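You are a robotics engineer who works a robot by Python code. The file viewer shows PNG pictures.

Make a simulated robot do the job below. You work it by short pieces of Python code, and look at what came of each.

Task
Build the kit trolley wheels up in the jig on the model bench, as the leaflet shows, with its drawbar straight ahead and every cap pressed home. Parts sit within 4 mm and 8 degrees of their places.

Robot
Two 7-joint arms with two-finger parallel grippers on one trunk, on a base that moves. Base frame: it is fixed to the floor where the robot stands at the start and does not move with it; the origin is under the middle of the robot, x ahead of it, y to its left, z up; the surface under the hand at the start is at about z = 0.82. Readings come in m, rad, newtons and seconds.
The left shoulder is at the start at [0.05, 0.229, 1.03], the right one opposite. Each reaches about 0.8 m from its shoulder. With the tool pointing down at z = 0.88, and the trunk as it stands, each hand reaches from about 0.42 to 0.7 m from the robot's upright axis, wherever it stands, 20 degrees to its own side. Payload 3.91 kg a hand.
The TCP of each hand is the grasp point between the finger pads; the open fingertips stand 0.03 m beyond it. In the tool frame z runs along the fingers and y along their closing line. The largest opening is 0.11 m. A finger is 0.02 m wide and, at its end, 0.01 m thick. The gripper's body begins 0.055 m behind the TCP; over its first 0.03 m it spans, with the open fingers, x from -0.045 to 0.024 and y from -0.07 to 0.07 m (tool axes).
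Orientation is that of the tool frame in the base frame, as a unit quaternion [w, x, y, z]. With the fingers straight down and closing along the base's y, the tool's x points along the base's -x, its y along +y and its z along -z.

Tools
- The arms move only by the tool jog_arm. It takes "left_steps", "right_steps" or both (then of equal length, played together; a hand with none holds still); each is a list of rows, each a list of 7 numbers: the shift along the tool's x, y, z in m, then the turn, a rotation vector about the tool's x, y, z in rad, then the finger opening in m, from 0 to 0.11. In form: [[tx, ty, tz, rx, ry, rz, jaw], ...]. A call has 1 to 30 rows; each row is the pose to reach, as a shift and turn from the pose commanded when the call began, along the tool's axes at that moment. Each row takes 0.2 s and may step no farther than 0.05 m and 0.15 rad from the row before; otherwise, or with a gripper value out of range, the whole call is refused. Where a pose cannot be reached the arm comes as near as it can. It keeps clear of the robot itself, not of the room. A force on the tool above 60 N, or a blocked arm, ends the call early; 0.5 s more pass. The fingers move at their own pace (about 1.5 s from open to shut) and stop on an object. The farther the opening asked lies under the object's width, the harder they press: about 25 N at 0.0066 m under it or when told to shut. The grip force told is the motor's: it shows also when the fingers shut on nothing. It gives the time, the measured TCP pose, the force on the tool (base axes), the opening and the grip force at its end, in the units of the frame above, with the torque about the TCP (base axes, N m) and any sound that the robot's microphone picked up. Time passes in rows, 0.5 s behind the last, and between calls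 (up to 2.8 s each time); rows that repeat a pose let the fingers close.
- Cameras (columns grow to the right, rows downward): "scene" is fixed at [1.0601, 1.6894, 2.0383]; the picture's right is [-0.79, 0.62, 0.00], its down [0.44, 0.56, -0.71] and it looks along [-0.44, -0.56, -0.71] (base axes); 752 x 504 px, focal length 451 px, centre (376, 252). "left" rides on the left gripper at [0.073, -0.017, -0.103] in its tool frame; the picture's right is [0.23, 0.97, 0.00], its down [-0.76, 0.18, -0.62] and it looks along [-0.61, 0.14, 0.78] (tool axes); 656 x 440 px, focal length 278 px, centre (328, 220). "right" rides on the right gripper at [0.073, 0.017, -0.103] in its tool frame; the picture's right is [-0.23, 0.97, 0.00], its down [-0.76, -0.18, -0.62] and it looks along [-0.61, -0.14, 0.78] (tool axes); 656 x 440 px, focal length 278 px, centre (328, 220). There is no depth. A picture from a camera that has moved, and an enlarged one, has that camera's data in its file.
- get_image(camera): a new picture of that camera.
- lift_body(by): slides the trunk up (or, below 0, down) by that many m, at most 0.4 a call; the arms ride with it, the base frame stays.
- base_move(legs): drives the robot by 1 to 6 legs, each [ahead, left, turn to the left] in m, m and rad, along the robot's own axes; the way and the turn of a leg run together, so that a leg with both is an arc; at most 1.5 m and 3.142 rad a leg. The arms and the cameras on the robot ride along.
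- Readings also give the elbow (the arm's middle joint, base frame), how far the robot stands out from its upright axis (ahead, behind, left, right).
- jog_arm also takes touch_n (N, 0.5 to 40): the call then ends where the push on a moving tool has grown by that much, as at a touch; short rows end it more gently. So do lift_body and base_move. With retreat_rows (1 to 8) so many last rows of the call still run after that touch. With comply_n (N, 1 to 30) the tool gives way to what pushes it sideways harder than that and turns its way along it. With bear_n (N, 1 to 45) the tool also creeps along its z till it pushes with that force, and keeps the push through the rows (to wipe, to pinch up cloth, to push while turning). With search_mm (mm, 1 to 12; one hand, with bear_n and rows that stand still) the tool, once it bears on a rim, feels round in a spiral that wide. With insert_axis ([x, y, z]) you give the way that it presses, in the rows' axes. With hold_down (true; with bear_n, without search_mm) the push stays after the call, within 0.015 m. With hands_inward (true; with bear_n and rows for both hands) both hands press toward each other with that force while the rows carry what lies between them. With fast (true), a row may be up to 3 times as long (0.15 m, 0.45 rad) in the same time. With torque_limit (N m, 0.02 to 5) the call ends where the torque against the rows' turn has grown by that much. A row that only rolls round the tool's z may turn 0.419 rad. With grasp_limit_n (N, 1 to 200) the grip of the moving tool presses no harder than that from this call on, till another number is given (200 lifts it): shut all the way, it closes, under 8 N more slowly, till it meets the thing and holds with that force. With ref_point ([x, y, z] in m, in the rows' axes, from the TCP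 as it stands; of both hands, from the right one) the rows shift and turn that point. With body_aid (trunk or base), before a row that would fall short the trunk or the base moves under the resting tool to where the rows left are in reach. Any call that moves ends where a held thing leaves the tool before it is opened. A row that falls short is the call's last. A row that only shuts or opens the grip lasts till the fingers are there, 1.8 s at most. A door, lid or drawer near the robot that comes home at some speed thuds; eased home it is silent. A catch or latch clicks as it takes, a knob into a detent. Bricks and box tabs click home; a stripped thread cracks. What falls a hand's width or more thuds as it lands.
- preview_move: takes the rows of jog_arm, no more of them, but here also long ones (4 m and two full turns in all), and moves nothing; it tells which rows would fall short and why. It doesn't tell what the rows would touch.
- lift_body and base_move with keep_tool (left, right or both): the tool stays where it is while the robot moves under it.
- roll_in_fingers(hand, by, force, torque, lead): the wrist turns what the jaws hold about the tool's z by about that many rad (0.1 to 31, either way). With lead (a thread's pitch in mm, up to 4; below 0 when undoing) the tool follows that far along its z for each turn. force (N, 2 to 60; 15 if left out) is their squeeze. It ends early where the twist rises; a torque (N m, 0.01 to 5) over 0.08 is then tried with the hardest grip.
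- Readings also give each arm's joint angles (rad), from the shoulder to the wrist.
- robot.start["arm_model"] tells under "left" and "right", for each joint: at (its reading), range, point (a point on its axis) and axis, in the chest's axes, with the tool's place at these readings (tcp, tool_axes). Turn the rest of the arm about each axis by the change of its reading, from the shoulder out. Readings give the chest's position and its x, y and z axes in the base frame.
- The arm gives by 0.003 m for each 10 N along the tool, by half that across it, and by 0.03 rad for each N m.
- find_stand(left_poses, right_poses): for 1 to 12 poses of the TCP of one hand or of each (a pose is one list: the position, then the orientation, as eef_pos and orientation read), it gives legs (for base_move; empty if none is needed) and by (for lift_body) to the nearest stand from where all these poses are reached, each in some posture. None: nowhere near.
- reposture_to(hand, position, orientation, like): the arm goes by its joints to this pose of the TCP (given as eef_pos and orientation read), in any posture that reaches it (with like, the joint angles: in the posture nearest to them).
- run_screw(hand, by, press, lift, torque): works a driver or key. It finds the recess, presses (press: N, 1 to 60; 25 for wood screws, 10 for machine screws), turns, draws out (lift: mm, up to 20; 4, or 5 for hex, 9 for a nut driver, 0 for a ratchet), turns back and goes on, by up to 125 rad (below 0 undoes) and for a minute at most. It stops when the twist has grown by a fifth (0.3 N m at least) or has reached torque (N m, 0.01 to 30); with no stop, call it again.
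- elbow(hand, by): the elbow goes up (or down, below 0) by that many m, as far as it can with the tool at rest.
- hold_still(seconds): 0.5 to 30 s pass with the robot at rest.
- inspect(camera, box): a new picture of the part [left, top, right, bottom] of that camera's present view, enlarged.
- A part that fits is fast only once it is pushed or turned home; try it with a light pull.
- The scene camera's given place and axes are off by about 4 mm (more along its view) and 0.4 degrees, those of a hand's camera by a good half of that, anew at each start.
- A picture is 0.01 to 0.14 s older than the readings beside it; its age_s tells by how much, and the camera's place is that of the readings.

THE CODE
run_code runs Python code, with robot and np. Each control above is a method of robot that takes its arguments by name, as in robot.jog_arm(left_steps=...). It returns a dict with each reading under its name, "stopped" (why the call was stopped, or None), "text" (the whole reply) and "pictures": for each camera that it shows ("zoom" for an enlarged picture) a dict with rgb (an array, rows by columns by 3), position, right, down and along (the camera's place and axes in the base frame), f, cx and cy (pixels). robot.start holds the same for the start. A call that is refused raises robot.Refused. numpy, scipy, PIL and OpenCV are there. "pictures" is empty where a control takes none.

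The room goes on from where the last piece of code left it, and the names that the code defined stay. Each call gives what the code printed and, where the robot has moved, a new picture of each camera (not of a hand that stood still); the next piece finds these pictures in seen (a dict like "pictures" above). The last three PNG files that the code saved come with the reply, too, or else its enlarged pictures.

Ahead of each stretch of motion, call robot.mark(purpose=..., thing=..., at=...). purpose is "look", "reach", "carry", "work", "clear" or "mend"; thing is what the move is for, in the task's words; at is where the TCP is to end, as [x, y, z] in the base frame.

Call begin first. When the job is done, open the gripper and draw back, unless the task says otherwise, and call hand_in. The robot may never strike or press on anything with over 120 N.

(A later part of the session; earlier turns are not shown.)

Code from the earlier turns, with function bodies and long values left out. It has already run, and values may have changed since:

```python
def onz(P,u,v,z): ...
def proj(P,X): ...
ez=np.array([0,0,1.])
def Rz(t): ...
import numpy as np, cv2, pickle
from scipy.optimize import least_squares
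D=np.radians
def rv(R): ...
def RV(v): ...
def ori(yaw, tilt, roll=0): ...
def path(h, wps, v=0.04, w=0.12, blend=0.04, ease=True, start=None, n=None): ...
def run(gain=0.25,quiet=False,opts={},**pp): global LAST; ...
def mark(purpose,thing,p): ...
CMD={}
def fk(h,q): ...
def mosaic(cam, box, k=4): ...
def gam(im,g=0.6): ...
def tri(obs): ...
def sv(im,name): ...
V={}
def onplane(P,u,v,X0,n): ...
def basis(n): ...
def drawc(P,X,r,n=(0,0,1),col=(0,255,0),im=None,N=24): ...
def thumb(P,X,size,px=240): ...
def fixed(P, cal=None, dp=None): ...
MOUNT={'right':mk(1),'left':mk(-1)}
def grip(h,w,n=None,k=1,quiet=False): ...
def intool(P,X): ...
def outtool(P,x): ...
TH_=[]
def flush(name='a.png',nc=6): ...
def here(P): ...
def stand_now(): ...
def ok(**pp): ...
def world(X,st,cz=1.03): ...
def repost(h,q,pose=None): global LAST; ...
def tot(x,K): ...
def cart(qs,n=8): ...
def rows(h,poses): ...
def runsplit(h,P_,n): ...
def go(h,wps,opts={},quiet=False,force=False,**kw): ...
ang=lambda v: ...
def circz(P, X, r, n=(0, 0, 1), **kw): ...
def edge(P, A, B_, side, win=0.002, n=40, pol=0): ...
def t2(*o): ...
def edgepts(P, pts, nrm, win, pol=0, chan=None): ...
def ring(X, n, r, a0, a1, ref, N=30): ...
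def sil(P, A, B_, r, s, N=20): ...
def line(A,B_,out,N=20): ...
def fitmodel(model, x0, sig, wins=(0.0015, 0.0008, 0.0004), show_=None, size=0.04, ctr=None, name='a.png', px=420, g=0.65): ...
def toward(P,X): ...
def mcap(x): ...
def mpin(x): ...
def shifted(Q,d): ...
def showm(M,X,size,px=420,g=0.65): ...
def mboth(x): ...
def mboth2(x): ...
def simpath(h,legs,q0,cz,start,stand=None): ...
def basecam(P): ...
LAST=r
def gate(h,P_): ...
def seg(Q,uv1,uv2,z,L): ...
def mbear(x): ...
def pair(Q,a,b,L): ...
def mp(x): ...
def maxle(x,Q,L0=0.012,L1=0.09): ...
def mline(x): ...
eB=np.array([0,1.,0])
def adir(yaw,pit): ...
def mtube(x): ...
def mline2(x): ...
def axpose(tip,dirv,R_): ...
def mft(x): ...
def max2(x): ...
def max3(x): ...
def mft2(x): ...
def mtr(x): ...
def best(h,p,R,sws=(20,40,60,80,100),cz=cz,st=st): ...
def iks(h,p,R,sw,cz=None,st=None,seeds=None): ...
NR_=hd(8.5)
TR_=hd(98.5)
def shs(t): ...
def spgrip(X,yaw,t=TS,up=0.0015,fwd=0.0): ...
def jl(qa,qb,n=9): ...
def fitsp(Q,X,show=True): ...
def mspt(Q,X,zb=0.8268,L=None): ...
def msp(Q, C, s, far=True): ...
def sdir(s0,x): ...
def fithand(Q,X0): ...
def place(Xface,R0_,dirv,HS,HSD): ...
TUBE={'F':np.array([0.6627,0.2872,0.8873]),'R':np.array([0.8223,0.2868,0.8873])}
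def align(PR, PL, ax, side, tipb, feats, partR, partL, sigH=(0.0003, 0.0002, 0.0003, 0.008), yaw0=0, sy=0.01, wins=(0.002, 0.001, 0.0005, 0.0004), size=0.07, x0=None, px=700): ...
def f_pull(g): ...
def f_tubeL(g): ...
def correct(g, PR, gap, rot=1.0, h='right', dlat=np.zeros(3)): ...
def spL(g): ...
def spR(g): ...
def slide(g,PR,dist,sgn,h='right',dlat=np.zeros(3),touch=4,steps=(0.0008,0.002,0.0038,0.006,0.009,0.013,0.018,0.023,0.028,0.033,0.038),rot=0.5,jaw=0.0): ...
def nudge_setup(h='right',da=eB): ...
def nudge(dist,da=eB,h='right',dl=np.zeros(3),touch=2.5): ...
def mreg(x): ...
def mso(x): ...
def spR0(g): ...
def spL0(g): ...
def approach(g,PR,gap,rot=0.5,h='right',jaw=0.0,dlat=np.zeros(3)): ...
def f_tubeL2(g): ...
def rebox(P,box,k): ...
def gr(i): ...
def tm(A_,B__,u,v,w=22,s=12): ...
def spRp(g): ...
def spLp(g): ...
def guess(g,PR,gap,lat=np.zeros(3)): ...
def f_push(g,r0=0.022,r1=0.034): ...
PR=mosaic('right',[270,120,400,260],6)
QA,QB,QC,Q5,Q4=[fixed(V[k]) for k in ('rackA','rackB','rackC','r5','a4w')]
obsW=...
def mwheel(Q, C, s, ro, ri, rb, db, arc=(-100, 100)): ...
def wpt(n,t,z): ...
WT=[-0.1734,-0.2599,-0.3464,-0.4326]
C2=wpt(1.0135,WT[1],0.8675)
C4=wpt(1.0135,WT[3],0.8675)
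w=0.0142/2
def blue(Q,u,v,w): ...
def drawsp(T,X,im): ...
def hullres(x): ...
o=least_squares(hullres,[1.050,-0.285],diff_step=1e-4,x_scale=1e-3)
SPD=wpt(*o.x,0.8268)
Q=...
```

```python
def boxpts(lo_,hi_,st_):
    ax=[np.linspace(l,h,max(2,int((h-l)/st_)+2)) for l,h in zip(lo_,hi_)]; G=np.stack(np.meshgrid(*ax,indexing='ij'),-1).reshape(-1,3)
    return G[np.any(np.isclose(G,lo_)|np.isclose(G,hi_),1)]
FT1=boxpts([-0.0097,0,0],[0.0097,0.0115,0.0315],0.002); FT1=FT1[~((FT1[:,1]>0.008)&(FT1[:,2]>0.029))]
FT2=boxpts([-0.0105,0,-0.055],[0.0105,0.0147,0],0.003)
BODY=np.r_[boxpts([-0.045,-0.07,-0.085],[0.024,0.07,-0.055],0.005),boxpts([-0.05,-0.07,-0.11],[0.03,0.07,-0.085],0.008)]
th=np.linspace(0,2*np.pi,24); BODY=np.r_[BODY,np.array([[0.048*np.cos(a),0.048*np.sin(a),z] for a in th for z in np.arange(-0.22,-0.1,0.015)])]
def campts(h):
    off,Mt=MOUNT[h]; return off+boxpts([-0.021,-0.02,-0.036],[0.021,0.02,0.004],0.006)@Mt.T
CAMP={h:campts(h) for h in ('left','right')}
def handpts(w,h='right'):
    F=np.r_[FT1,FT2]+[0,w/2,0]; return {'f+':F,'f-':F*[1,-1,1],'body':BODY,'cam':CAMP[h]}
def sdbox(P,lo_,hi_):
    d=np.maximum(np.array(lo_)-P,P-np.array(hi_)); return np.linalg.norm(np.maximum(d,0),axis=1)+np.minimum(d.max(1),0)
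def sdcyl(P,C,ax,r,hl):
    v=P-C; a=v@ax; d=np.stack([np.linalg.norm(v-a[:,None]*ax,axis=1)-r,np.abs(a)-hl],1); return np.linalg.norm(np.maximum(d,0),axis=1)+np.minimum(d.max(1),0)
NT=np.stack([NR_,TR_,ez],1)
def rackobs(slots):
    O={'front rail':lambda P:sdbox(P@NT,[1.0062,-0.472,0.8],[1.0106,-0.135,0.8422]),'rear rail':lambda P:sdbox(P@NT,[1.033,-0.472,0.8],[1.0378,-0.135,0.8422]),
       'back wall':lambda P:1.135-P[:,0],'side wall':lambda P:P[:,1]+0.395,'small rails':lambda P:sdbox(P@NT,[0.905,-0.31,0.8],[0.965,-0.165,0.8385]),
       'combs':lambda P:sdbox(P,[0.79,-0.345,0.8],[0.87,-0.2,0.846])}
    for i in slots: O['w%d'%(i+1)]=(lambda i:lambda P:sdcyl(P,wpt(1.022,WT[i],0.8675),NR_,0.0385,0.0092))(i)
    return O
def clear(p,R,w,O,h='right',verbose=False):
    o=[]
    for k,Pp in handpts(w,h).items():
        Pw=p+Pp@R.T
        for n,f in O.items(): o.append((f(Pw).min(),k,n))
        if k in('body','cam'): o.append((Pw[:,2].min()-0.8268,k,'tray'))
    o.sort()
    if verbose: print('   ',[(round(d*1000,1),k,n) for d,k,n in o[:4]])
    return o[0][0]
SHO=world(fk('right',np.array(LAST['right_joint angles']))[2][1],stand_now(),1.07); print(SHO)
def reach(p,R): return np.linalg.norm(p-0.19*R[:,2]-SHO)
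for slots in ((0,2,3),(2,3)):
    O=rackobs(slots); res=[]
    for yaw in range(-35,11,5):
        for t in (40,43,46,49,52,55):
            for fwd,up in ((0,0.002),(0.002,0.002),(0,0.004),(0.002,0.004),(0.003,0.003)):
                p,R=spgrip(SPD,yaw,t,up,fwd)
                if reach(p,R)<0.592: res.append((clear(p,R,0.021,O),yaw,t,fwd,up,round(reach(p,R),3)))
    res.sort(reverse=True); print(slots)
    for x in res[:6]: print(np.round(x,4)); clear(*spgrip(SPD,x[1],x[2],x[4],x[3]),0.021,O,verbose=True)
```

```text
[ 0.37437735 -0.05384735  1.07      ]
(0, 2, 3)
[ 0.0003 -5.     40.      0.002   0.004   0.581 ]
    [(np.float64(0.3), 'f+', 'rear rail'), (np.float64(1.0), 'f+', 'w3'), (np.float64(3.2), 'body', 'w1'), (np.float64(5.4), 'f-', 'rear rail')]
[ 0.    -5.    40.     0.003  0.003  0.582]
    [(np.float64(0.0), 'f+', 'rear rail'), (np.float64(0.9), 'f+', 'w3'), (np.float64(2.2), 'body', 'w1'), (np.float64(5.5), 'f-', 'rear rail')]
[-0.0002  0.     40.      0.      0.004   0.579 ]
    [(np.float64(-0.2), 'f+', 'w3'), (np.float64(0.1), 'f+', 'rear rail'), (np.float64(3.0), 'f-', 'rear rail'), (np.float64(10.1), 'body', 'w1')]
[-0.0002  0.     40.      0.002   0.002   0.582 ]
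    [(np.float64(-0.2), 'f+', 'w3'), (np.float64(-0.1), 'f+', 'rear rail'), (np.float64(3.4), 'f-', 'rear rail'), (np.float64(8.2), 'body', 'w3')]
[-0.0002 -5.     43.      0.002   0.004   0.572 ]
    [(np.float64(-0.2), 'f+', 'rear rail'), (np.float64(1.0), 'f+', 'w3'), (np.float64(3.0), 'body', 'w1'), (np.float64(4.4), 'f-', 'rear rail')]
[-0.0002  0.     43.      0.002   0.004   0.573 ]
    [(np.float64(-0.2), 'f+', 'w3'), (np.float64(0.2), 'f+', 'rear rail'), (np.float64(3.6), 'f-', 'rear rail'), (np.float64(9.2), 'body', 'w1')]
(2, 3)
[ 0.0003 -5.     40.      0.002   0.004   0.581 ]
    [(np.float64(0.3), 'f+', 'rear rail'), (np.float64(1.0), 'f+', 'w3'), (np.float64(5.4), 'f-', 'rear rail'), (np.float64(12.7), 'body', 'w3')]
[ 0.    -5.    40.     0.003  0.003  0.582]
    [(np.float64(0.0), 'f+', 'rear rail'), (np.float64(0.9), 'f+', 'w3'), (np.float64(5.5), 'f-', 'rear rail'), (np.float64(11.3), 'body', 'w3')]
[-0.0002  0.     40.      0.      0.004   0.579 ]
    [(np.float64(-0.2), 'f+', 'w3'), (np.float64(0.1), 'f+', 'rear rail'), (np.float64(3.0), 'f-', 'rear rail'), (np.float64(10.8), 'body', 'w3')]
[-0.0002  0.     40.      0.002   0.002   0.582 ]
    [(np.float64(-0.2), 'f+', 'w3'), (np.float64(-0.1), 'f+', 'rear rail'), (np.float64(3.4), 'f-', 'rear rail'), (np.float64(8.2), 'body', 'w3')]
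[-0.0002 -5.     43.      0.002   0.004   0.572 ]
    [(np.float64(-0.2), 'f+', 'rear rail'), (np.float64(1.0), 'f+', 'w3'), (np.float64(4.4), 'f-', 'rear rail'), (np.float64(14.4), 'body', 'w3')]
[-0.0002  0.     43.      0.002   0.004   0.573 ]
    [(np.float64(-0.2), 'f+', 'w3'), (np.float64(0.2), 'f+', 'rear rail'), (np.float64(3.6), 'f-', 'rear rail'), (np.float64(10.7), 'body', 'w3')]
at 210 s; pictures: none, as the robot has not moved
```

```python
O=rackobs((0,2,3)); res=[]
for yaw in range(-14,5,2):
    for t in (30,33,36,39):
        for fwd,up in ((0,0.002),(0.002,0.002),(0,0.0035),(0.002,0.0035),(0.004,0.002)):
            p,R=spgrip(SPD,yaw,t,up,fwd)
            if reach(p,R)<0.603: res.append((clear(p,R,0.020,O),yaw,t,fwd,up,round(reach(p,R),3)))
res.sort(reverse=True)
for x in res[:10]: print(np.round(x,4),end=''); clear(*spgrip(SPD,x[1],x[2],x[4],x[3]),0.020,O,verbose=True)
def wgrip(C,th_,phi,deep,hy,n=NR_):
    # C: wheel centre (mid width). K1 lies 'deep' beyond the wheel's middle and hy above the grip line; phi: roll, wrist to the left
    R=RV(-D(phi)*n)@Rz(np.arctan2(n[1],n[0]))@ori(180,-(90-th_)); upv=RV(-D(phi)*n)@ez
    return C+deep*n+hy*upv-R@np.array([-0.0097,0,0.0305]),R
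def chord(p,R,C,n=NR_):
    s=np.linspace(-0.008,0.008,65); T=(C+s[:,None]*n-p)@R; m=(np.abs(T[:,0])<0.0097)&(T[:,2]<0.0305); return (s[m].min()*1000,s[m].max()*1000) if m.any() else (0,0)
C1=wpt(1.022,WT[0],0.8675); print(np.round(wgrip(C1,45,25,0.009,0.007)[1],2))
O=rackobs((1,2,3))
for th_ in (40,45,50):
  for phi in (22,25,28):
    for deep,hy in ((0.0085,0.005),(0.0085,0.007),(0.013,0.007)):
        p,R=wgrip(C1,th_,phi,deep,hy); print(th_,phi,deep,hy,'chord',np.round(chord(p,R,C1),1),end=''); clear(p,R,0.081,O,verbose=True)
```

```text
[ 0.0012 -4.     33.      0.002   0.0035  0.602 ]    [(np.float64(1.2), 'f+', 'w3'), (np.float64(1.4), 'f+', 'rear rail'), (np.float64(5.0), 'body', 'w1'), (np.float64(7.2), 'f-', 'rear rail')]
[ 0.0011 -4.     36.      0.004   0.002   0.594 ]    [(np.float64(1.1), 'f+', 'w3'), (np.float64(1.3), 'f+', 'rear rail'), (np.float64(2.7), 'body', 'w1'), (np.float64(6.9), 'f-', 'rear rail')]
[ 0.0011 -6.     33.      0.002   0.0035  0.601 ]    [(np.float64(1.1), 'f+', 'rear rail'), (np.float64(1.6), 'f+', 'w3'), (np.float64(2.3), 'body', 'w1'), (np.float64(7.5), 'f-', 'rear rail')]
[ 0.001 -4.    33.     0.002  0.002  0.602]    [(np.float64(1.0), 'f+', 'rear rail'), (np.float64(1.2), 'f+', 'w3'), (np.float64(4.0), 'body', 'w1'), (np.float64(6.4), 'f-', 'rear rail')]
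[ 0.0008 -2.     39.      0.004   0.002   0.586 ]    [(np.float64(0.8), 'f+', 'w3'), (np.float64(1.1), 'f+', 'rear rail'), (np.float64(5.1), 'body', 'w1'), (np.float64(5.4), 'f-', 'rear rail')]
[ 0.0008 -2.     36.      0.004   0.002   0.595 ]    [(np.float64(0.8), 'f+', 'w3'), (np.float64(2.0), 'f+', 'rear rail'), (np.float64(5.4), 'body', 'w1'), (np.float64(6.5), 'body', 'w3')]
[ 0.0008 -6.     36.      0.004   0.002   0.594 ]    [(np.float64(0.8), 'body', 'w1'), (np.float64(0.8), 'f+', 'rear rail'), (np.float64(1.7), 'f+', 'w3'), (np.float64(7.2), 'f-', 'rear rail')]
[ 0.0007 -2.     36.      0.002   0.0035  0.593 ]    [(np.float64(0.7), 'f+', 'w3'), (np.float64(1.2), 'f+', 'rear rail'), (np.float64(5.8), 'f-', 'rear rail'), (np.float64(6.6), 'body', 'w1')]
[ 0.0007 -2.     33.      0.002   0.002   0.602 ]    [(np.float64(0.7), 'f+', 'w3'), (np.float64(1.3), 'f+', 'rear rail'), (np.float64(6.0), 'f-', 'rear rail'), (np.float64(6.0), 'body', 'w1')]
[ 0.0007 -2.     33.      0.002   0.0035  0.602 ]    [(np.float64(0.7), 'f+', 'w3'), (np.float64(2.0), 'f+', 'rear rail'), (np.float64(6.9), 'f-', 'rear rail'), (np.float64(6.9), 'body', 'w1')]
[[-0.66 -0.13  0.74]
 [-0.4   0.9  -0.19]
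 [-0.64 -0.42 -0.64]]
40 22 0.0085 0.005 chord [-8.   4.2]    [(np.float64(-1.2), 'f-', 'w2'), (np.float64(4.3), 'f+', 'front rail'), (np.float64(10.0), 'f+', 'rear rail'), (np.float64(31.8), 'f-', 'front rail')]
40 22 0.0085 0.007 chord [-8.   2.5]    [(np.float64(0.2), 'f-', 'w2'), (np.float64(5.8), 'f+', 'front rail'), (np.float64(11.3), 'f+', 'rear rail'), (np.float64(33.6), 'f-', 'front rail')]
40 22 0.013 0.007 chord [-8.  7.]    [(np.float64(0.2), 'f-', 'w2'), (np.float64(7.8), 'f+', 'rear rail'), (np.float64(8.6), 'f+', 'front rail'), (np.float64(34.0), 'f-', 'rear rail')]
40 25 0.0085 0.005 chord [-8.   4.2]    [(np.float64(0.4), 'f-', 'w2'), (np.float64(2.6), 'f+', 'front rail'), (np.float64(8.5), 'f+', 'rear rail'), (np.float64(32.7), 'cam', 'tray')]
40 25 0.0085 0.007 chord [-8.   2.5]    [(np.float64(1.9), 'f-', 'w2'), (np.float64(4.0), 'f+', 'front rail'), (np.float64(9.8), 'f+', 'rear rail'), (np.float64(34.5), 'cam', 'tray')]
40 25 0.013 0.007 chord [-8.  7.]    [(np.float64(1.9), 'f-', 'w2'), (np.float64(6.3), 'f+', 'rear rail'), (np.float64(6.9), 'f+', 'front rail'), (np.float64(34.5), 'cam', 'tray')]
40 28 0.0085 0.005 chord [-8.   4.2]    [(np.float64(0.8), 'f+', 'front rail'), (np.float64(2.2), 'f-', 'w2'), (np.float64(6.9), 'f+', 'rear rail'), (np.float64(30.2), 'cam', 'tray')]
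40 28 0.0085 0.007 chord [-8.   2.5]    [(np.float64(2.3), 'f+', 'front rail'), (np.float64(3.9), 'f-', 'w2'), (np.float64(8.2), 'f+', 'rear rail'), (np.float64(32.0), 'cam', 'tray')]
40 28 0.013 0.007 chord [-8.  7.]    [(np.float64(3.9), 'f-', 'w2'), (np.float64(4.8), 'f+', 'rear rail'), (np.float64(5.0), 'f+', 'front rail'), (np.float64(32.0), 'cam', 'tray')]
45 22 0.0085 0.005 chord [-8.   3.5]    [(np.float64(-0.3), 'f-', 'w2'), (np.float64(4.7), 'f+', 'front rail'), (np.float64(10.8), 'f+', 'rear rail'), (np.float64(32.5), 'f-', 'front rail')]
45 22 0.0085 0.007 chord [-8.   1.5]    [(np.float64(1.1), 'f-', 'w2'), (np.float64(6.1), 'f+', 'front rail'), (np.float64(12.2), 'f+', 'rear rail'), (np.float64(34.3), 'f-', 'front rail')]
45 22 0.013 0.007 chord [-7.2  6. ]    [(np.float64(1.1), 'f-', 'w2'), (np.float64(9.0), 'f+', 'rear rail'), (np.float64(9.3), 'f+', 'front rail'), (np.float64(35.3), 'f-', 'rear rail')]
45 25 0.0085 0.005 chord [-8.   3.2]    [(np.float64(1.4), 'f-', 'w2'), (np.float64(3.2), 'f+', 'front rail'), (np.float64(9.1), 'f+', 'rear rail'), (np.float64(34.6), 'f-', 'front rail')]
45 25 0.0085 0.007 chord [-8.   1.5]    [(np.float64(2.9), 'f-', 'w2'), (np.float64(4.5), 'f+', 'front rail'), (np.float64(10.5), 'f+', 'rear rail'), (np.float64(36.3), 'f-', 'front rail')]
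45 25 0.013 0.007 chord [-7.2  6. ]    [(np.float64(2.9), 'f-', 'w2'), (np.float64(7.3), 'f+', 'rear rail'), (np.float64(7.6), 'f+', 'front rail'), (np.float64(37.3), 'f-', 'rear rail')]
45 28 0.0085 0.005 chord [-8.   3.5]    [(np.float64(1.5), 'f+', 'front rail'), (np.float64(3.3), 'f-', 'w2'), (np.float64(7.4), 'f+', 'rear rail'), (np.float64(36.6), 'f-', 'front rail')]
45 28 0.0085 0.007 chord [-8.   1.5]    [(np.float64(2.8), 'f+', 'front rail'), (np.float64(4.9), 'f-', 'w2'), (np.float64(8.8), 'f+', 'rear rail'), (np.float64(38.4), 'f-', 'front rail')]
45 28 0.013 0.007 chord [-7.2  6. ]    [(np.float64(4.9), 'f-', 'w2'), (np.float64(5.6), 'f+', 'rear rail'), (np.float64(5.9), 'f+', 'front rail'), (np.float64(39.3), 'f-', 'rear rail')]
50 22 0.0085 0.005 chord [-8.   2.5]    [(np.float64(0.7), 'f-', 'w2'), (np.float64(5.0), 'f+', 'front rail'), (np.float64(11.4), 'f+', 'rear rail'), (np.float64(33.3), 'f-', 'front rail')]
50 22 0.0085 0.007 chord [-8.  0.]    [(np.float64(2.1), 'f-', 'w2'), (np.float64(6.2), 'f+', 'front rail'), (np.float64(13.0), 'f+', 'rear rail'), (np.float64(35.2), 'f-', 'front rail')]
50 22 0.013 0.007 chord [-6.2  4.5]    [(np.float64(2.1), 'f-', 'w2'), (np.float64(9.7), 'f+', 'front rail'), (np.float64(10.1), 'f+', 'rear rail'), (np.float64(36.2), 'f-', 'front rail')]
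50 25 0.0085 0.005 chord [-8.   2.5]    [(np.float64(2.5), 'f-', 'w2'), (np.float64(3.6), 'f+', 'front rail'), (np.float64(9.6), 'f+', 'rear rail'), (np.float64(35.4), 'f-', 'front rail')]
50 25 0.0085 0.007 chord [-8.  0.]    [(np.float64(4.0), 'f-', 'w2'), (np.float64(4.8), 'f+', 'front rail'), (np.float64(11.2), 'f+', 'rear rail'), (np.float64(37.2), 'f-', 'front rail')]
50 25 0.013 0.007 chord [-6.2  4.5]    [(np.float64(4.0), 'f-', 'w2'), (np.float64(8.1), 'f+', 'front rail'), (np.float64(8.3), 'f+', 'rear rail'), (np.float64(38.1), 'f-', 'front rail')]
50 28 0.0085 0.005 chord [-8.   2.5]    [(np.float64(2.0), 'f+', 'front rail'), (np.float64(4.4), 'f-', 'w2'), (np.float64(7.8), 'f+', 'rear rail'), (np.float64(37.5), 'f-', 'front rail')]
50 28 0.0085 0.007 chord [-8.  0.]    [(np.float64(3.2), 'f+', 'front rail'), (np.float64(6.0), 'f-', 'w2'), (np.float64(9.3), 'f+', 'rear rail'), (np.float64(39.2), 'f-', 'front rail')]
50 28 0.013 0.007 chord [-6.2  4.5]    [(np.float64(6.0), 'f-', 'w2'), (np.float64(6.5), 'f+', 'rear rail'), (np.float64(6.6), 'f+', 'front rail'), (np.float64(40.1), 'f-', 'front rail')]
at 210 s; pictures: none, as the robot has not moved
```

```python
for uv in ((185,367),(198,372),(125,650),(80,838),(0,392)): print(uv,np.round(onz(QB,*uv,0.822),3))
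def leaf(P):   # leaflet leaning back, with its foot
    return np.maximum(0.105-P[:,1],(0.932+0.35*(P[:,2]-0.82)-P[:,0])*0.94)
def modelobs(wheels=()):
    O={'leaflet':leaf,'plate':lambda P:sdbox(P,[0.585,0.195,0.8],[0.89,0.378,0.834]),'drawbar':lambda P:sdbox(P,[0.50,0.26,0.8],[0.65,0.313,0.861])}
    for k in 'FR':
        T=TUBE[k]
        O['axle'+k]=(lambda T:lambda P:sdcyl(P,T,eB,0.003,0.074))(T); O['tube'+k]=(lambda T:lambda P:sdcyl(P,T,eB,0.0078,0.041))(T)
        O['bearer'+k]=(lambda T:lambda P:sdbox(P,T+[-0.019,-0.028,-0.06],T+[0.019,0.028,-0.004]))(T)
    for k,s in wheels: O['wheel%s%d'%(k,s)]=(lambda C:lambda P:sdcyl(P,C,eB,0.0385,0.0095))(TUBE[k]+s*0.0495*eB)
    return O
def pathclear(P_,O,h='right',skip=0,extra=None,w=None):
    o=[]
    for i,(p,R,j) in enumerate(P_):
        if i<skip: continue
        H=handpts(w or max(j,0.0),h)
        if extra is not None: H['part']=extra
        for k,Pp in H.items():
            Pw=p+Pp@R.T
            for n,f in O.items(): o.append((round(float(f(Pw).min())*1000,1),i,k,n))
            o.append((round(float(Pw[:,2].min()-0.8268)*1000,1),i,k,'tray'))
    o.sort(); seen_=set(); out=[]
    for x in o:
        if x[2:] not in seen_: seen_.add(x[2:]); out.append(x)
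    print('  clear',out[:6]); return out[0][0]
pW,RW=wgrip(C1,48,25,0.0075,0.0055); hW=pW-0.04*RW[:,2]
here(PR); p0,R0_=CMD['right']
W=[(p0-0.035*R0_[:,2],None,0.026),(np.array([0.80,0.07,0.955]),RV(0.5*rv(RW@R0_.T))@R0_,0.082),(hW-0.03*RW[:,2],RW,0.082),(hW,RW,0.082)]
P_=path('right',W,v=0.04,w=0.12,blend=0.025); print(len(P_),ok(right=P_),gate('right',P_))
O={**rackobs((0,1,2,3)),**modelobs()}; pathclear(P_,O); print([round(j,3) for p,R,j in P_])
clear(pW,RW,0.082,{**rackobs((1,2,3)),'leaf':leaf},verbose=True)
```

```text
(185, 367) [1.133 0.118 0.822]
(198, 372) [1.131 0.113 0.822]
(125, 650) [1.059 0.114 0.822]
(80, 838) [1.014 0.112 0.822]
(0, 392) [1.133 0.175 0.822]
  model right rows 16 elbow min b -0.268 min z 1.05 margin 0.34 err 0.0000 [ 1.01  1.46 -1.03  1.43  0.71 -1.28  0.73]
16 True True
  clear [(6.3, 0, 'f-', 'tubeF'), (8.3, 0, 'f+', 'tubeF'), (8.6, 0, 'f-', 'axleF'), (11.4, 0, 'f+', 'axleF'), (17.1, 15, 'body', 'leaflet'), (17.6, 0, 'f+', 'bearerF')]
[0.026, 0.082, 0.082, 0.082, 0.082, 0.082, 0.082, 0.082, 0.082, 0.082, 0.082, 0.082, 0.082, 0.082, 0.082, 0.082]
    [(np.float64(2.1), 'f-', 'w2'), (np.float64(3.0), 'f+', 'front rail'), (np.float64(10.4), 'f+', 'rear rail'), (np.float64(15.2), 'body', 'leaf')]
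at 210 s; pictures: scene
```

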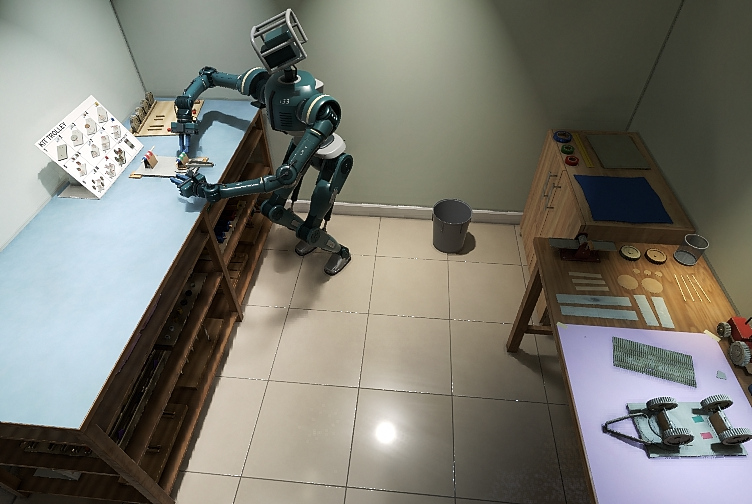

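```python
mark('clear','blue spacer',p0-0.035*R0_[:,2]); r=grip('right',0.024,quiet=True)
hW=pW-0.035*RW[:,2]
W=[(p0-0.035*R0_[:,2],None,0.026),(np.array([0.80,0.07,0.955]),RV(0.5*rv(RW@R0_.T))@R0_,0.082),(hW-0.03*RW[:,2],RW,0.082),(hW,RW,0.082)]
P_=path('right',W,v=0.04,w=0.12,blend=0.025); P_[1]=(P_[1][0],P_[1][1],0.026)
mark('reach','wheel',pW); r=run(gain=0,right=P_)
PR=mosaic('right',[180,20,480,280],4); V['w1a']=PR; sv(gam(PR['rgb'],0.7),'a.png')
PL=mosaic('left',[400,135,509,200],6); V['sB7l']=PL; sv(gam(PL['rgb'],0.7),'b.png')
```

```text
t=214.3 stopped: None
  right p [ 0.9909 -0.0055  0.9117] dcmd [0.6 1.4 1. ] [-0.11  0.27  0.21] F [-0.3  0.3  0.2] T [ 0.02 -0.01 -0.01] w 0.0825 g 0.1
    elbow [ 0.65  -0.185  1.044] q [ 0.98  1.44 -0.99  1.39  0.71 -1.27  0.7 ] chest z 1.0699
   right joints allow a turn about the tool's z of: [2.269, -3.665]
at 214 s; pictures: scene, right, a.png, b.png
```

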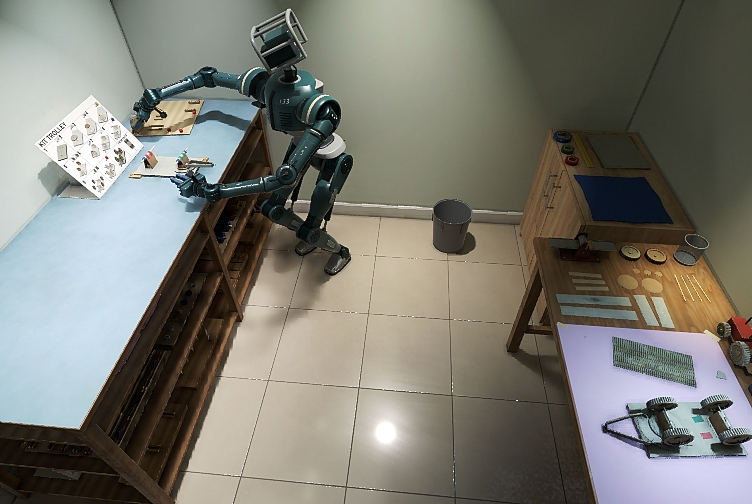

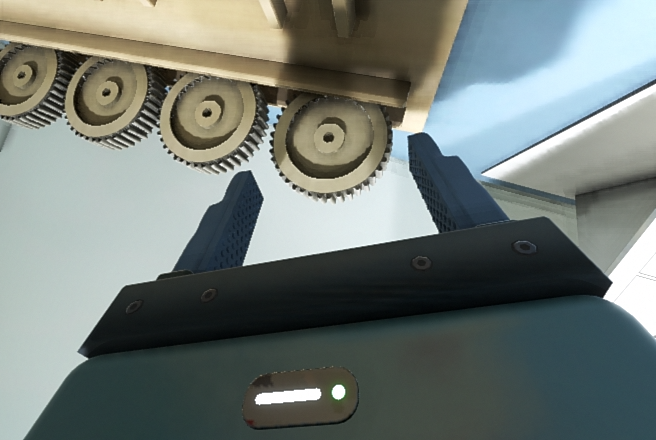

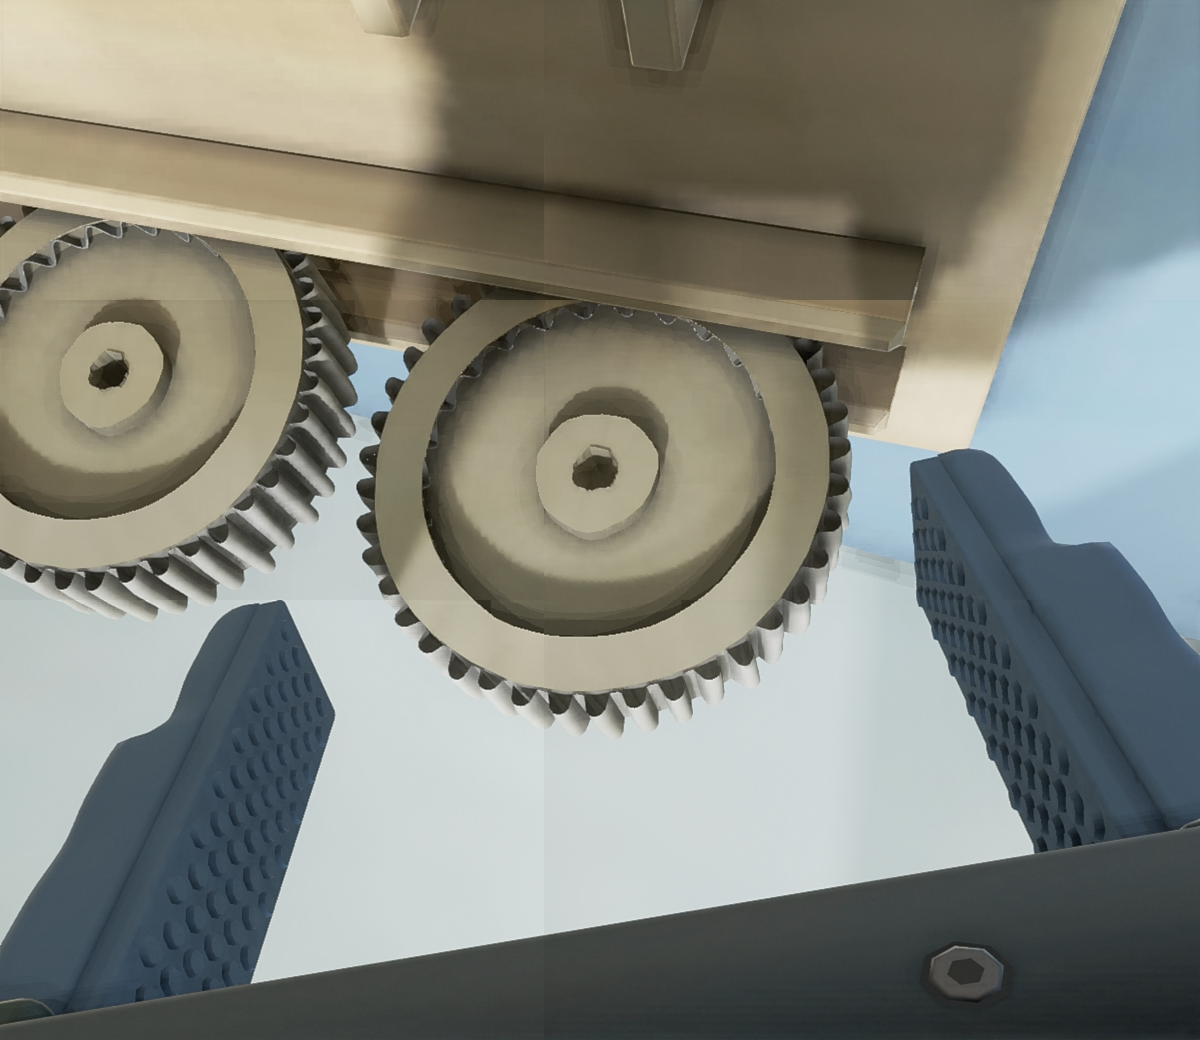

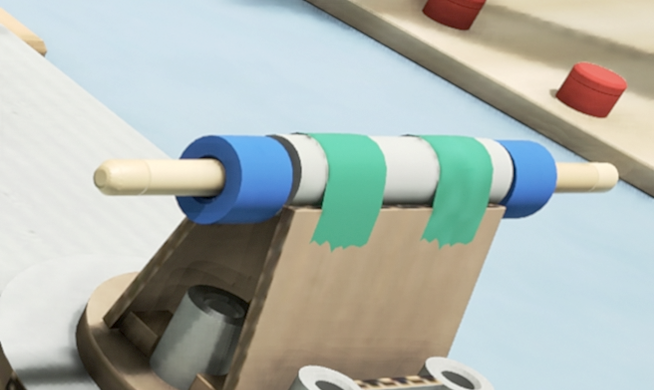

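```python
RO,RI,RBS,DBS=0.0352,0.0268,0.0094,0.0015
def mw(Q,C,s=NR_,arc=(-100,100),up=ez):
    return [(Q,ring(C,s,RI,arc[0],arc[1],up,40),{}),(Q,ring(C,s,RO,arc[0],arc[1],up,40),{}),(Q,ring(C+DBS*s,s,RBS,0,350,up,30),{})]
def regrack(PR,slots,show=True,wins=(0.003,0.0015,0.0007),arc=(-100,100)):
    Q0=fixed(PR)
    def f(x):
        Q=shifted(Q0,x); M=[]
        for i in slots: M+=mw(Q,wpt(1.0129,WT[i],0.8675),arc=arc)
        return M+[(Q,line(wpt(1.0064,WT[slots[0]]+0.02,0.8268),wpt(1.0064,WT[slots[0]]-0.06,0.8268),-NR_),{})]
    x=fitmodel(f,np.zeros(3),[0.001]*3,wins=wins)
    if show: showm(f(x),wpt(1.0129,np.mean([WT[i] for i in slots[:1]])-0.02,0.8675),0.16,900)
    return x
TH_.clear(); dx=regrack(PR,(0,1)); flush()
Q=here(PR); print(np.round(dx@NT*1000,1), np.round((Q['tcp'][0]+dx-hW)@RW*1000,1))
print('hub w1',np.round(onplane(shifted(Q,dx),595,467,wpt(1.0143,0,0),NR_)@NT,4),'hub w2',np.round(onplane(shifted(Q,dx),109,369,wpt(1.0143,0,0),NR_)@NT,4))
```

```text
fit [-0.0018 -0.0008  0.0022] sd*1e3 [0.15 0.08 0.07] res [0.27 0.29 0.42 0.5  0.27 0.5  0.09]
[-1.9 -0.5  2.2] [ 1.2 -0.  -2.2]
hub w1 [ 1.0143 -0.1735  0.8659] hub w2 [ 1.0143 -0.2616  0.866 ]
at 214 s; pictures: a.png
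```

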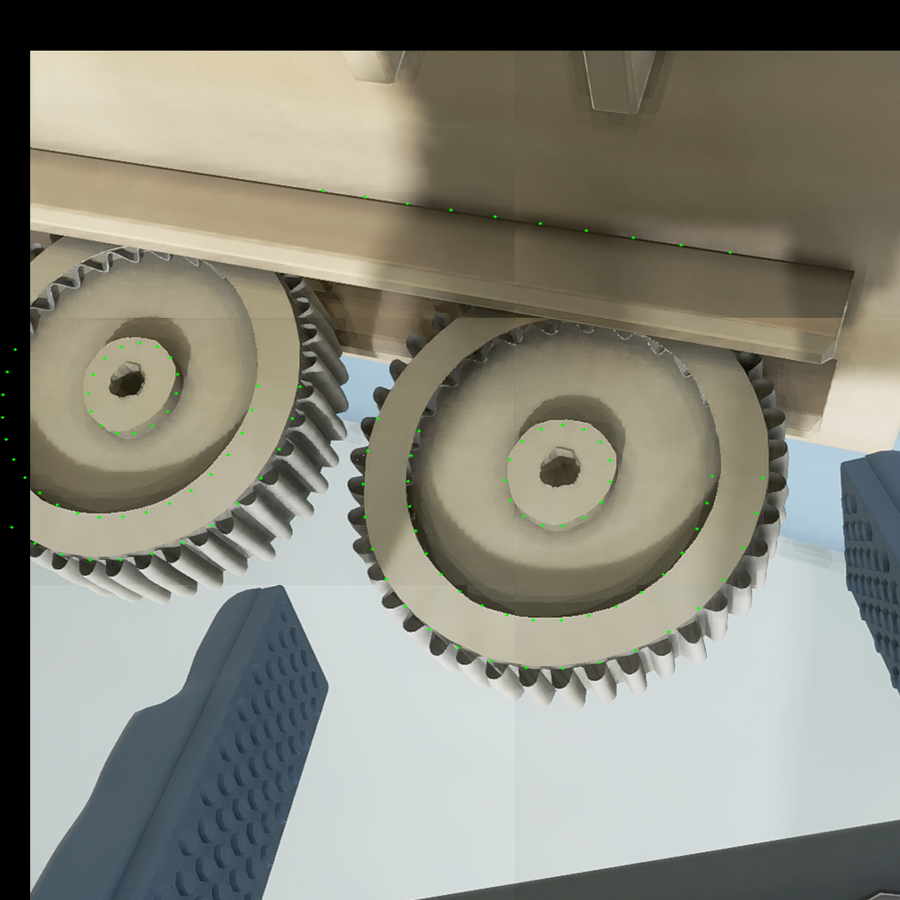

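```python
QW=fixed(PR); Qs_=[QA,QB,QW]
def f(x):
    M=[]
    for k,Q in enumerate(Qs_):
        Q=shifted(Q,x[13+3*k:16+3*k])
        for i in (0,1):
            C=wpt(*x[3*i:3*i+3]); s=adir(x[11+i],0); arc=(-100,100) if not(k==2 and i==1) else (-110,10)
            M+=[(Q,ring(C,s,x[7],*arc,ez,40),{}),(Q,ring(C,s,x[6],*arc,ez,40),{}),(Q,ring(C+x[9]*s,s,x[8],0,350,ez,30),{})]
        M+=[(Q,line(wpt(x[10],-0.15,0.8268),wpt(x[10],-0.24,0.8268),-NR_),{})]
    return M
x=fitmodel(f,np.r_[1.0129,WT[0],0.8665,1.0129,WT[1]-0.0005,0.8665,0.0358,0.0272,0.0096,0.0015,1.0064,D(8.7),D(8.7),np.zeros(6),-0.0005,-0.0005,0.0015],[0.003]*6+[0.002,0.002,0.001,0.002,0.002,0.02,0.02]+[0.0008]*9,wins=(0.002,0.0012,0.0007,0.0006))
TH_.clear(); showm(f(x),wpt(1.013,-0.205,0.867),0.17,620); flush(nc=3); xw=x
```

```text
fit [ 1.0136 -0.1724  0.8656  1.0138 -0.2596  0.8656  0.0356  0.0273  0.0095  0.0018  1.0069  0.1582  0.155  -0.0011 -0.0002 -0.0002 -0.0002 -0.0005  0.0001
  0.0006 -0.      0.0007] sd*1e3 [0.54 0.5  0.17 0.55 0.46 0.19 0.1  0.08 0.04 0.07 0.53 2.1  2.98 0.46 0.48 0.49 0.46 0.49 0.42 0.47 0.54 0.27] res [0.13 0.27 0.13 0.11 0.33 0.13 0.04 0.14 0.31 0.08 0.08 0.34 0.1  0.03 0.12 0.16 0.13 0.11 0.23 0.17 0.04]
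at 214 s; pictures: a.png
```

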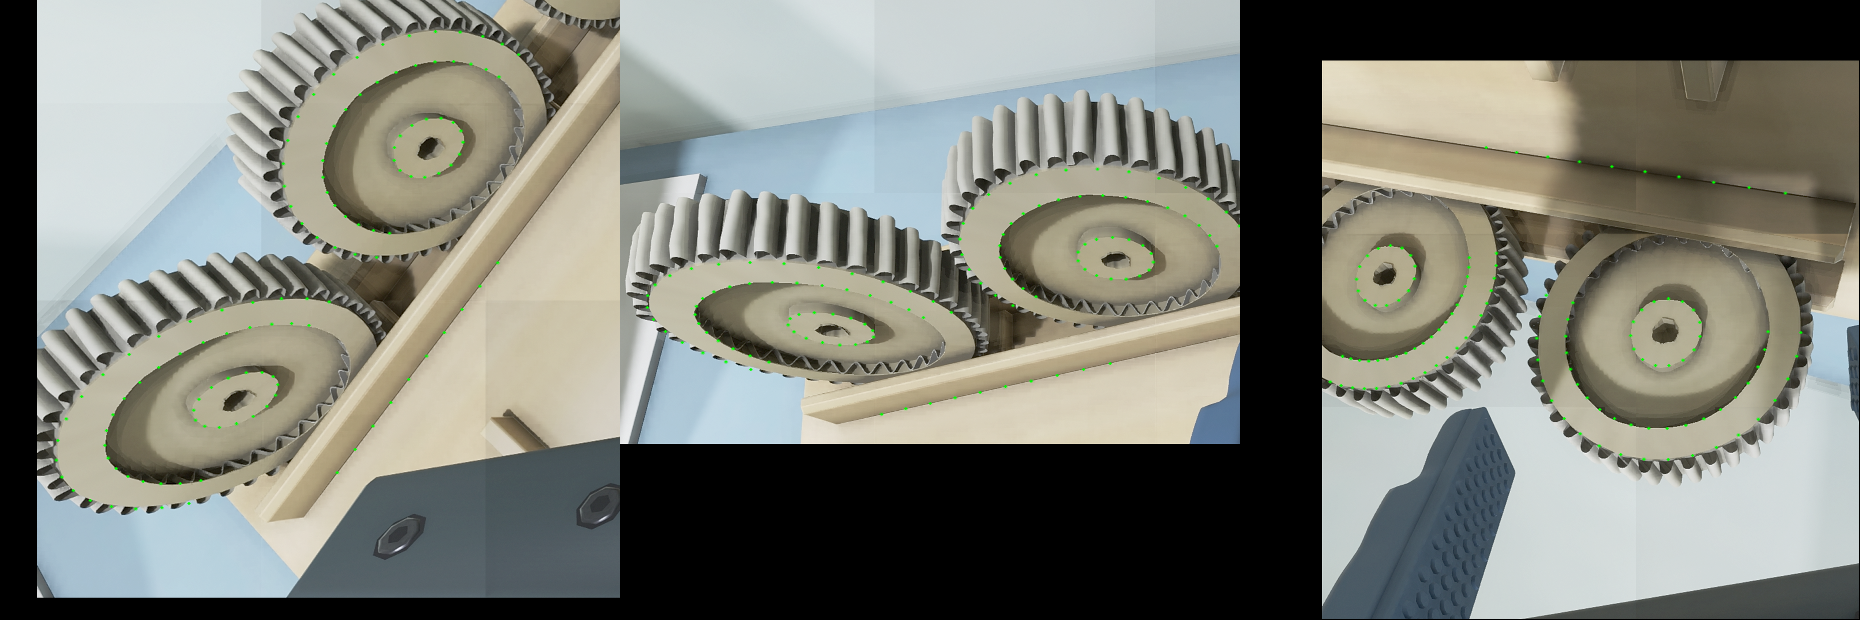

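```python
RO,RI,RBS,DBS=0.0356,0.0273,0.0095,0.0018; WN=1.0137; WZ=0.8656; WT=[-0.1724,-0.2596,-0.3467,-0.4338]; RT=0.0388
QW=shifted(fixed(PR),xw[19:22])
for uv,n in (((700,290),1.0069),((700,297),1.0075),((700,320),1.0105),((300,232),1.0069),((300,252),1.0105)): print(uv,np.round(onplane(QW,*uv,wpt(n,0,0),NR_)@NT,4))
for uv in ((358,487),(371,417),(850,440),(846,412),(363,525),(392,380)): print(round(np.linalg.norm(onplane(QW,*uv,wpt(WN+0.001,0,0),NR_)-wpt(WN+0.001,WT[0],WZ))*1000,1),end=' ')
def rackobs(slots):
    O={'front rail':lambda P:sdbox(P@NT,[1.0068,-0.472,0.8],[1.0110,-0.130,ZR]),'rear rail':lambda P:sdbox(P@NT,[1.0335,-0.472,0.8],[1.0380,-0.130,ZR]),
       'back wall':lambda P:1.135-P[:,0],'side wall':lambda P:P[:,1]+0.395,'small rails':lambda P:sdbox(P@NT,[0.905,-0.31,0.8],[0.965,-0.165,0.8385]),
       'combs':lambda P:sdbox(P,[0.79,-0.345,0.8],[0.87,-0.2,0.846])}
    for i in slots: O['w%d'%(i+1)]=(lambda i:lambda P:sdcyl(P,wpt(WN+0.009,WT[i],WZ),NR_,RT,0.009))(i)
    return O
ZR=float((onplane(QW,700,320,wpt(1.0105,0,0),NR_))[2]); print('ZR',ZR)
C1=wpt(WN+0.009,WT[0],WZ); O=rackobs((1,2,3))
for phi in (23,25):
    for deep,hy in ((0.0075,0.0055),(0.0075,0.0065),(0.0085,0.006)):
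        p,R=wgrip(C1,48,phi,deep,hy); print(phi,deep,hy,'chord',np.round(chord(p,R,C1),1),end=''); clear(p,R,0.082,O,verbose=True)
```

```text
(700, 290) [ 1.0069 -0.1624  0.8387]
(700, 297) [ 1.0075 -0.1622  0.8394]
(700, 320) [ 1.0105 -0.162   0.8412]
(300, 232) [ 1.0069 -0.228   0.8401]
(300, 252) [ 1.0105 -0.2293  0.8413]
38.2 38.3 38.5 38.5 37.8 37.6 ZR 0.8412282002329148
23 0.0075 0.0055 chord [-8.   1.2]    [(np.float64(1.2), 'f-', 'w2'), (np.float64(2.5), 'f+', 'front rail'), (np.float64(9.7), 'f+', 'rear rail'), (np.float64(33.3), 'f-', 'front rail')]
23 0.0075 0.0065 chord [-8.   0.3]    [(np.float64(1.9), 'f-', 'w2'), (np.float64(3.2), 'f+', 'front rail'), (np.float64(10.4), 'f+', 'rear rail'), (np.float64(34.2), 'f-', 'front rail')]
23 0.0085 0.006 chord [-8.   1.7]    [(np.float64(1.5), 'f-', 'w2'), (np.float64(3.6), 'f+', 'front rail'), (np.float64(9.4), 'f+', 'rear rail'), (np.float64(33.9), 'f-', 'front rail')]
25 0.0075 0.0055 chord [-8.   1.2]    [(np.float64(1.5), 'f+', 'front rail'), (np.float64(2.4), 'f-', 'w2'), (np.float64(8.4), 'f+', 'rear rail'), (np.float64(34.7), 'f-', 'front rail')]
25 0.0075 0.0065 chord [-8.   0.3]    [(np.float64(2.0), 'f+', 'front rail'), (np.float64(3.2), 'f-', 'w2'), (np.float64(9.2), 'f+', 'rear rail'), (np.float64(35.6), 'f-', 'front rail')]
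25 0.0085 0.006 chord [-8.   1.7]    [(np.float64(2.6), 'f+', 'front rail'), (np.float64(2.8), 'f-', 'w2'), (np.float64(8.1), 'f+', 'rear rail'), (np.float64(35.3), 'f-', 'front rail')]
at 214 s; pictures: none, as the robot has not moved
```

```python
def goto_rel(Qs,target,h='right'):
    # Qs: the picture's camera, shifted into the model's frame; sets CMD to that pose
    CMD[h]=[Qs['tcp'][0].copy(),Qs['tcp'][1].copy()]
pW,RW=wgrip(C1,48,25,0.0085,0.006)
CMD['right']=[QW['tcp'][0].copy(),QW['tcp'][1].copy()]; print(np.round((CMD['right'][0]-pW)@RW*1000,1))
z_=RW[:,2]
r=run(gain=0,opts={'touch_n':4},right=[(pW-s*z_,RW,0.082) for s in (0.031,0.026,0.021,0.016,0.011,0.007,0.0035,0.001,0)])
PR=mosaic('right',[180,40,480,290],4); V['w1b']=PR
def regrack(PR,slots,show=True,wins=(0.003,0.0015,0.0007),arc=(-70,70),sig=0.001):
    Q0=fixed(PR)
    def f(x):
        Q=shifted(Q0,x); M=[]
        for i in slots: M+=mw(Q,wpt(WN,WT[i],WZ),arc=arc)
        return M+[(Q,line(wpt(1.0069,WT[slots[0]]+0.02,0.8268),wpt(1.0069,WT[slots[0]]-0.06,0.8268),-NR_),{})]
    x=fitmodel(f,np.zeros(3),[sig]*3,wins=wins)
    if show: showm(f(x),wpt(WN,WT[slots[0]],WZ),0.15,900)
    return shifted(Q0,x)
TH_.clear(); Q=regrack(PR,(0,)); flush()
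print('off (tool axes)',np.round((Q['tcp'][0]-pW)@RW*1000,1),'chord',np.round(chord(*Q['tcp'],C1),1)); clear(*Q['tcp'],0.082,O,verbose=True)
```

```text
[  0.8  -0.7 -36.3]
t=216.5 stopped: None
  right p [ 1.0155 -0.0131  0.8859] dcmd [-1.2 -0.2  0.2] [-0.04 -0.27 -0.24] F [ 0.3  0.4 -0.8] T [ 0.02 -0.02 -0.01] w 0.0825 g 0.0
    elbow [ 0.659 -0.173  1.04 ] q [ 1.03  1.39 -1.09  1.24  0.7  -1.16  0.69] chest z 1.0702
   right joints allow a turn about the tool's z of: [2.269, -3.665]
  fit [-0.0005  0.0001 -0.0005] sd*1e3 [0.12 0.06 0.06] res [0.11 0.16 0.14 0.02]
off (tool axes) [1.7 0.6 0.1] chord [-8.   1.7]
    [(np.float64(1.2), 'f+', 'front rail'), (np.float64(2.3), 'f-', 'w2'), (np.float64(7.8), 'f+', 'rear rail'), (np.float64(33.9), 'f-', 'front rail')]
at 217 s; pictures: scene, right, a.png
```

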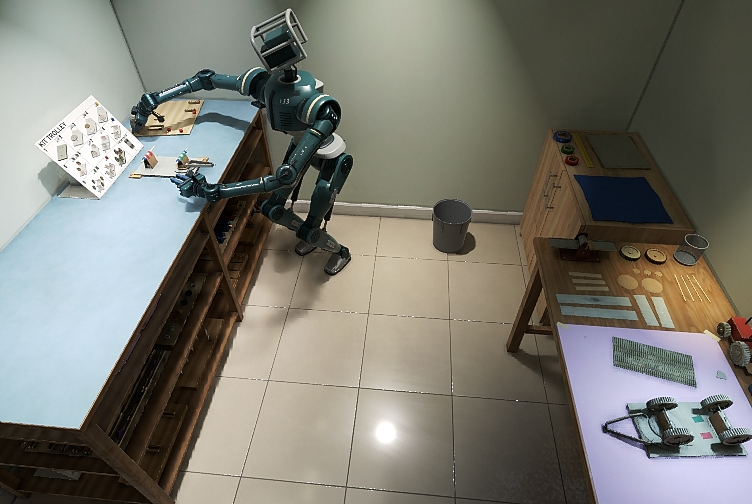

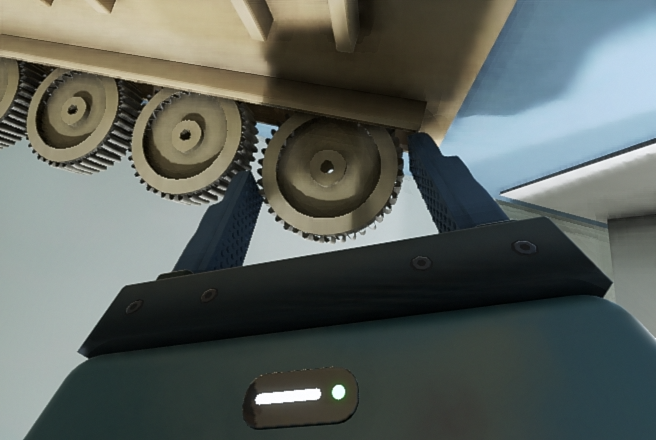

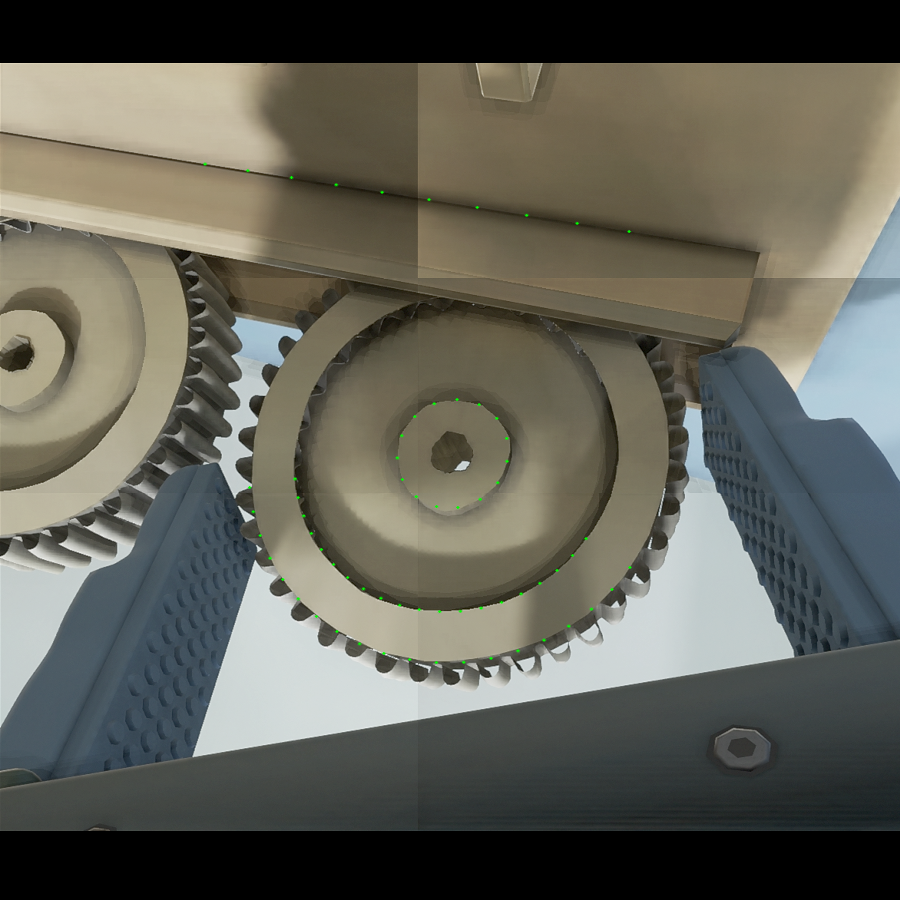

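```python
r=grip('right',0.0,15)
PR=mosaic('right',[230,90,430,260],4); V['w1c']=PR
def fitwheel(Q,C0,s0,up,arc=(-75,75),sig=(0.001,0.001,0.001,0.02,0.01),show=True):
    y=Q['tcp'][1][:,1]; h=np.cross(y,s0)
    f=lambda x:mw(Q,x[:3],sdir(s0,x[3]*y+x[4]*h),arc=arc,up=up)
    x=fitmodel(f,np.r_[C0,0,0],sig,wins=(0.002,0.001,0.0006))
    if show: showm(f(x),x[:3],0.11,800)
    return intool(Q,x[:3]),Q['tcp'][1].T@sdir(s0,x[3]*y+x[4]*h)
Cw=outtool(fixed(PR),intool(Q,wpt(WN,WT[0],WZ))); Q=here(PR); TH_.clear()
HS,HSD=fitwheel(Q,Cw,NR_,RV(-D(25)*NR_)@ez,arc=(-75,60)); flush(); print(HS,HSD)
def wheelpts(HS,HSD):
    e1,e2=basis(HSD); th=np.linspace(0,2*np.pi,48,endpoint=False)
    return np.array([HS+d*HSD+RT*(np.cos(a)*e1+np.sin(a)*e2) for a in th for d in (0,0.009,0.018)])
WP=wheelpts(HS,HSD); print('K1 beyond far face',((np.array([-0.0097,0,0.0315])-HS)@HSD-0.018)*1000)
PARK=np.array([0.862,-0.118,0.8268])
def capobs(): return {'red%d'%(i+1):(lambda C:lambda P:sdcyl(P,C,ez,0.009,0.0062))(np.array([a,b,0.833])) for i,(a,b) in enumerate(((0.8687,-0.0236),(0.8035,-0.020),(0.8065,-0.2103)))}
for yaw in (-35,-50):
    pk,Rk=place(PARK+[0,0,0.018+0.008],ori(yaw,48),-ez,HS,HSD); p0,R0_=CMD['right']
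    W=[(p0+0.024*ez+0.002*TR_,None),(p0+0.045*ez-0.04*NR_,RV(0.1*rv(Rk@R0_.T))@R0_),(pk+[0.015,0.01,0.04],RV(0.9*rv(Rk@R0_.T))@R0_),(pk,Rk)]
    P_=path('right',W,v=0.03,w=0.13,blend=0.012); print(len(P_),ok(right=P_),gate('right',P_))
    pathclear(P_,{**rackobs((1,2,3)),**modelobs(),**capobs()},extra=WP,w=0.077,skip=1)
```

```text
t=217.2 stopped: None
  right p [ 1.0155 -0.0135  0.8861] dcmd [-1.1 -0.6  0.4] [ 0.19 -0.17 -0.28] F [-0.4  0.   0.3] T [-0.03 -0.03  0.01] w 0.0763 g 14.2
    elbow [ 0.658 -0.173  1.041] q [ 1.03  1.39 -1.09  1.25  0.7  -1.16  0.69] chest z 1.0702
   right joints allow a turn about the tool's z of: [2.269, -3.665]
  fit [ 1.0284 -0.0206  0.8661  0.0017  0.0038] sd*1e3 [ 0.33  0.06  0.07 11.5   9.05] res [0.17 0.13 0.11]
[ 0.00565851 -0.00002424  0.02319619] [-0.74051088  0.00297366  0.67203779]
K1 beyond far face -1.0463060572082212
  model right rows 21 elbow min b -0.266 min z 1.04 margin 0.52 err 0.0000 [ 0.8   1.84 -1.22  1.99  0.75 -1.4  -1.12]
21 True True
  clear [(8.0, 20, 'part', 'tray'), (8.9, 20, 'f+', 'tray'), (9.2, 20, 'f-', 'tray'), (12.3, 1, 'part', 'front rail'), (14.3, 1, 'part', 'rear rail'), (15.1, 1, 'part', 'w2')]
  model right rows 20 elbow min b -0.244 min z 1.04 margin 0.32 err 0.0000 [ 0.88  1.7  -1.21  1.86  0.82 -1.65 -1.03]
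20 True True
  clear [(8.0, 19, 'part', 'tray'), (8.9, 19, 'f+', 'tray'), (9.2, 19, 'f-', 'tray'), (12.2, 1, 'part', 'front rail'), (14.4, 1, 'part', 'rear rail'), (15.1, 1, 'part', 'w2')]
at 217 s; pictures: scene, right, a.png
```

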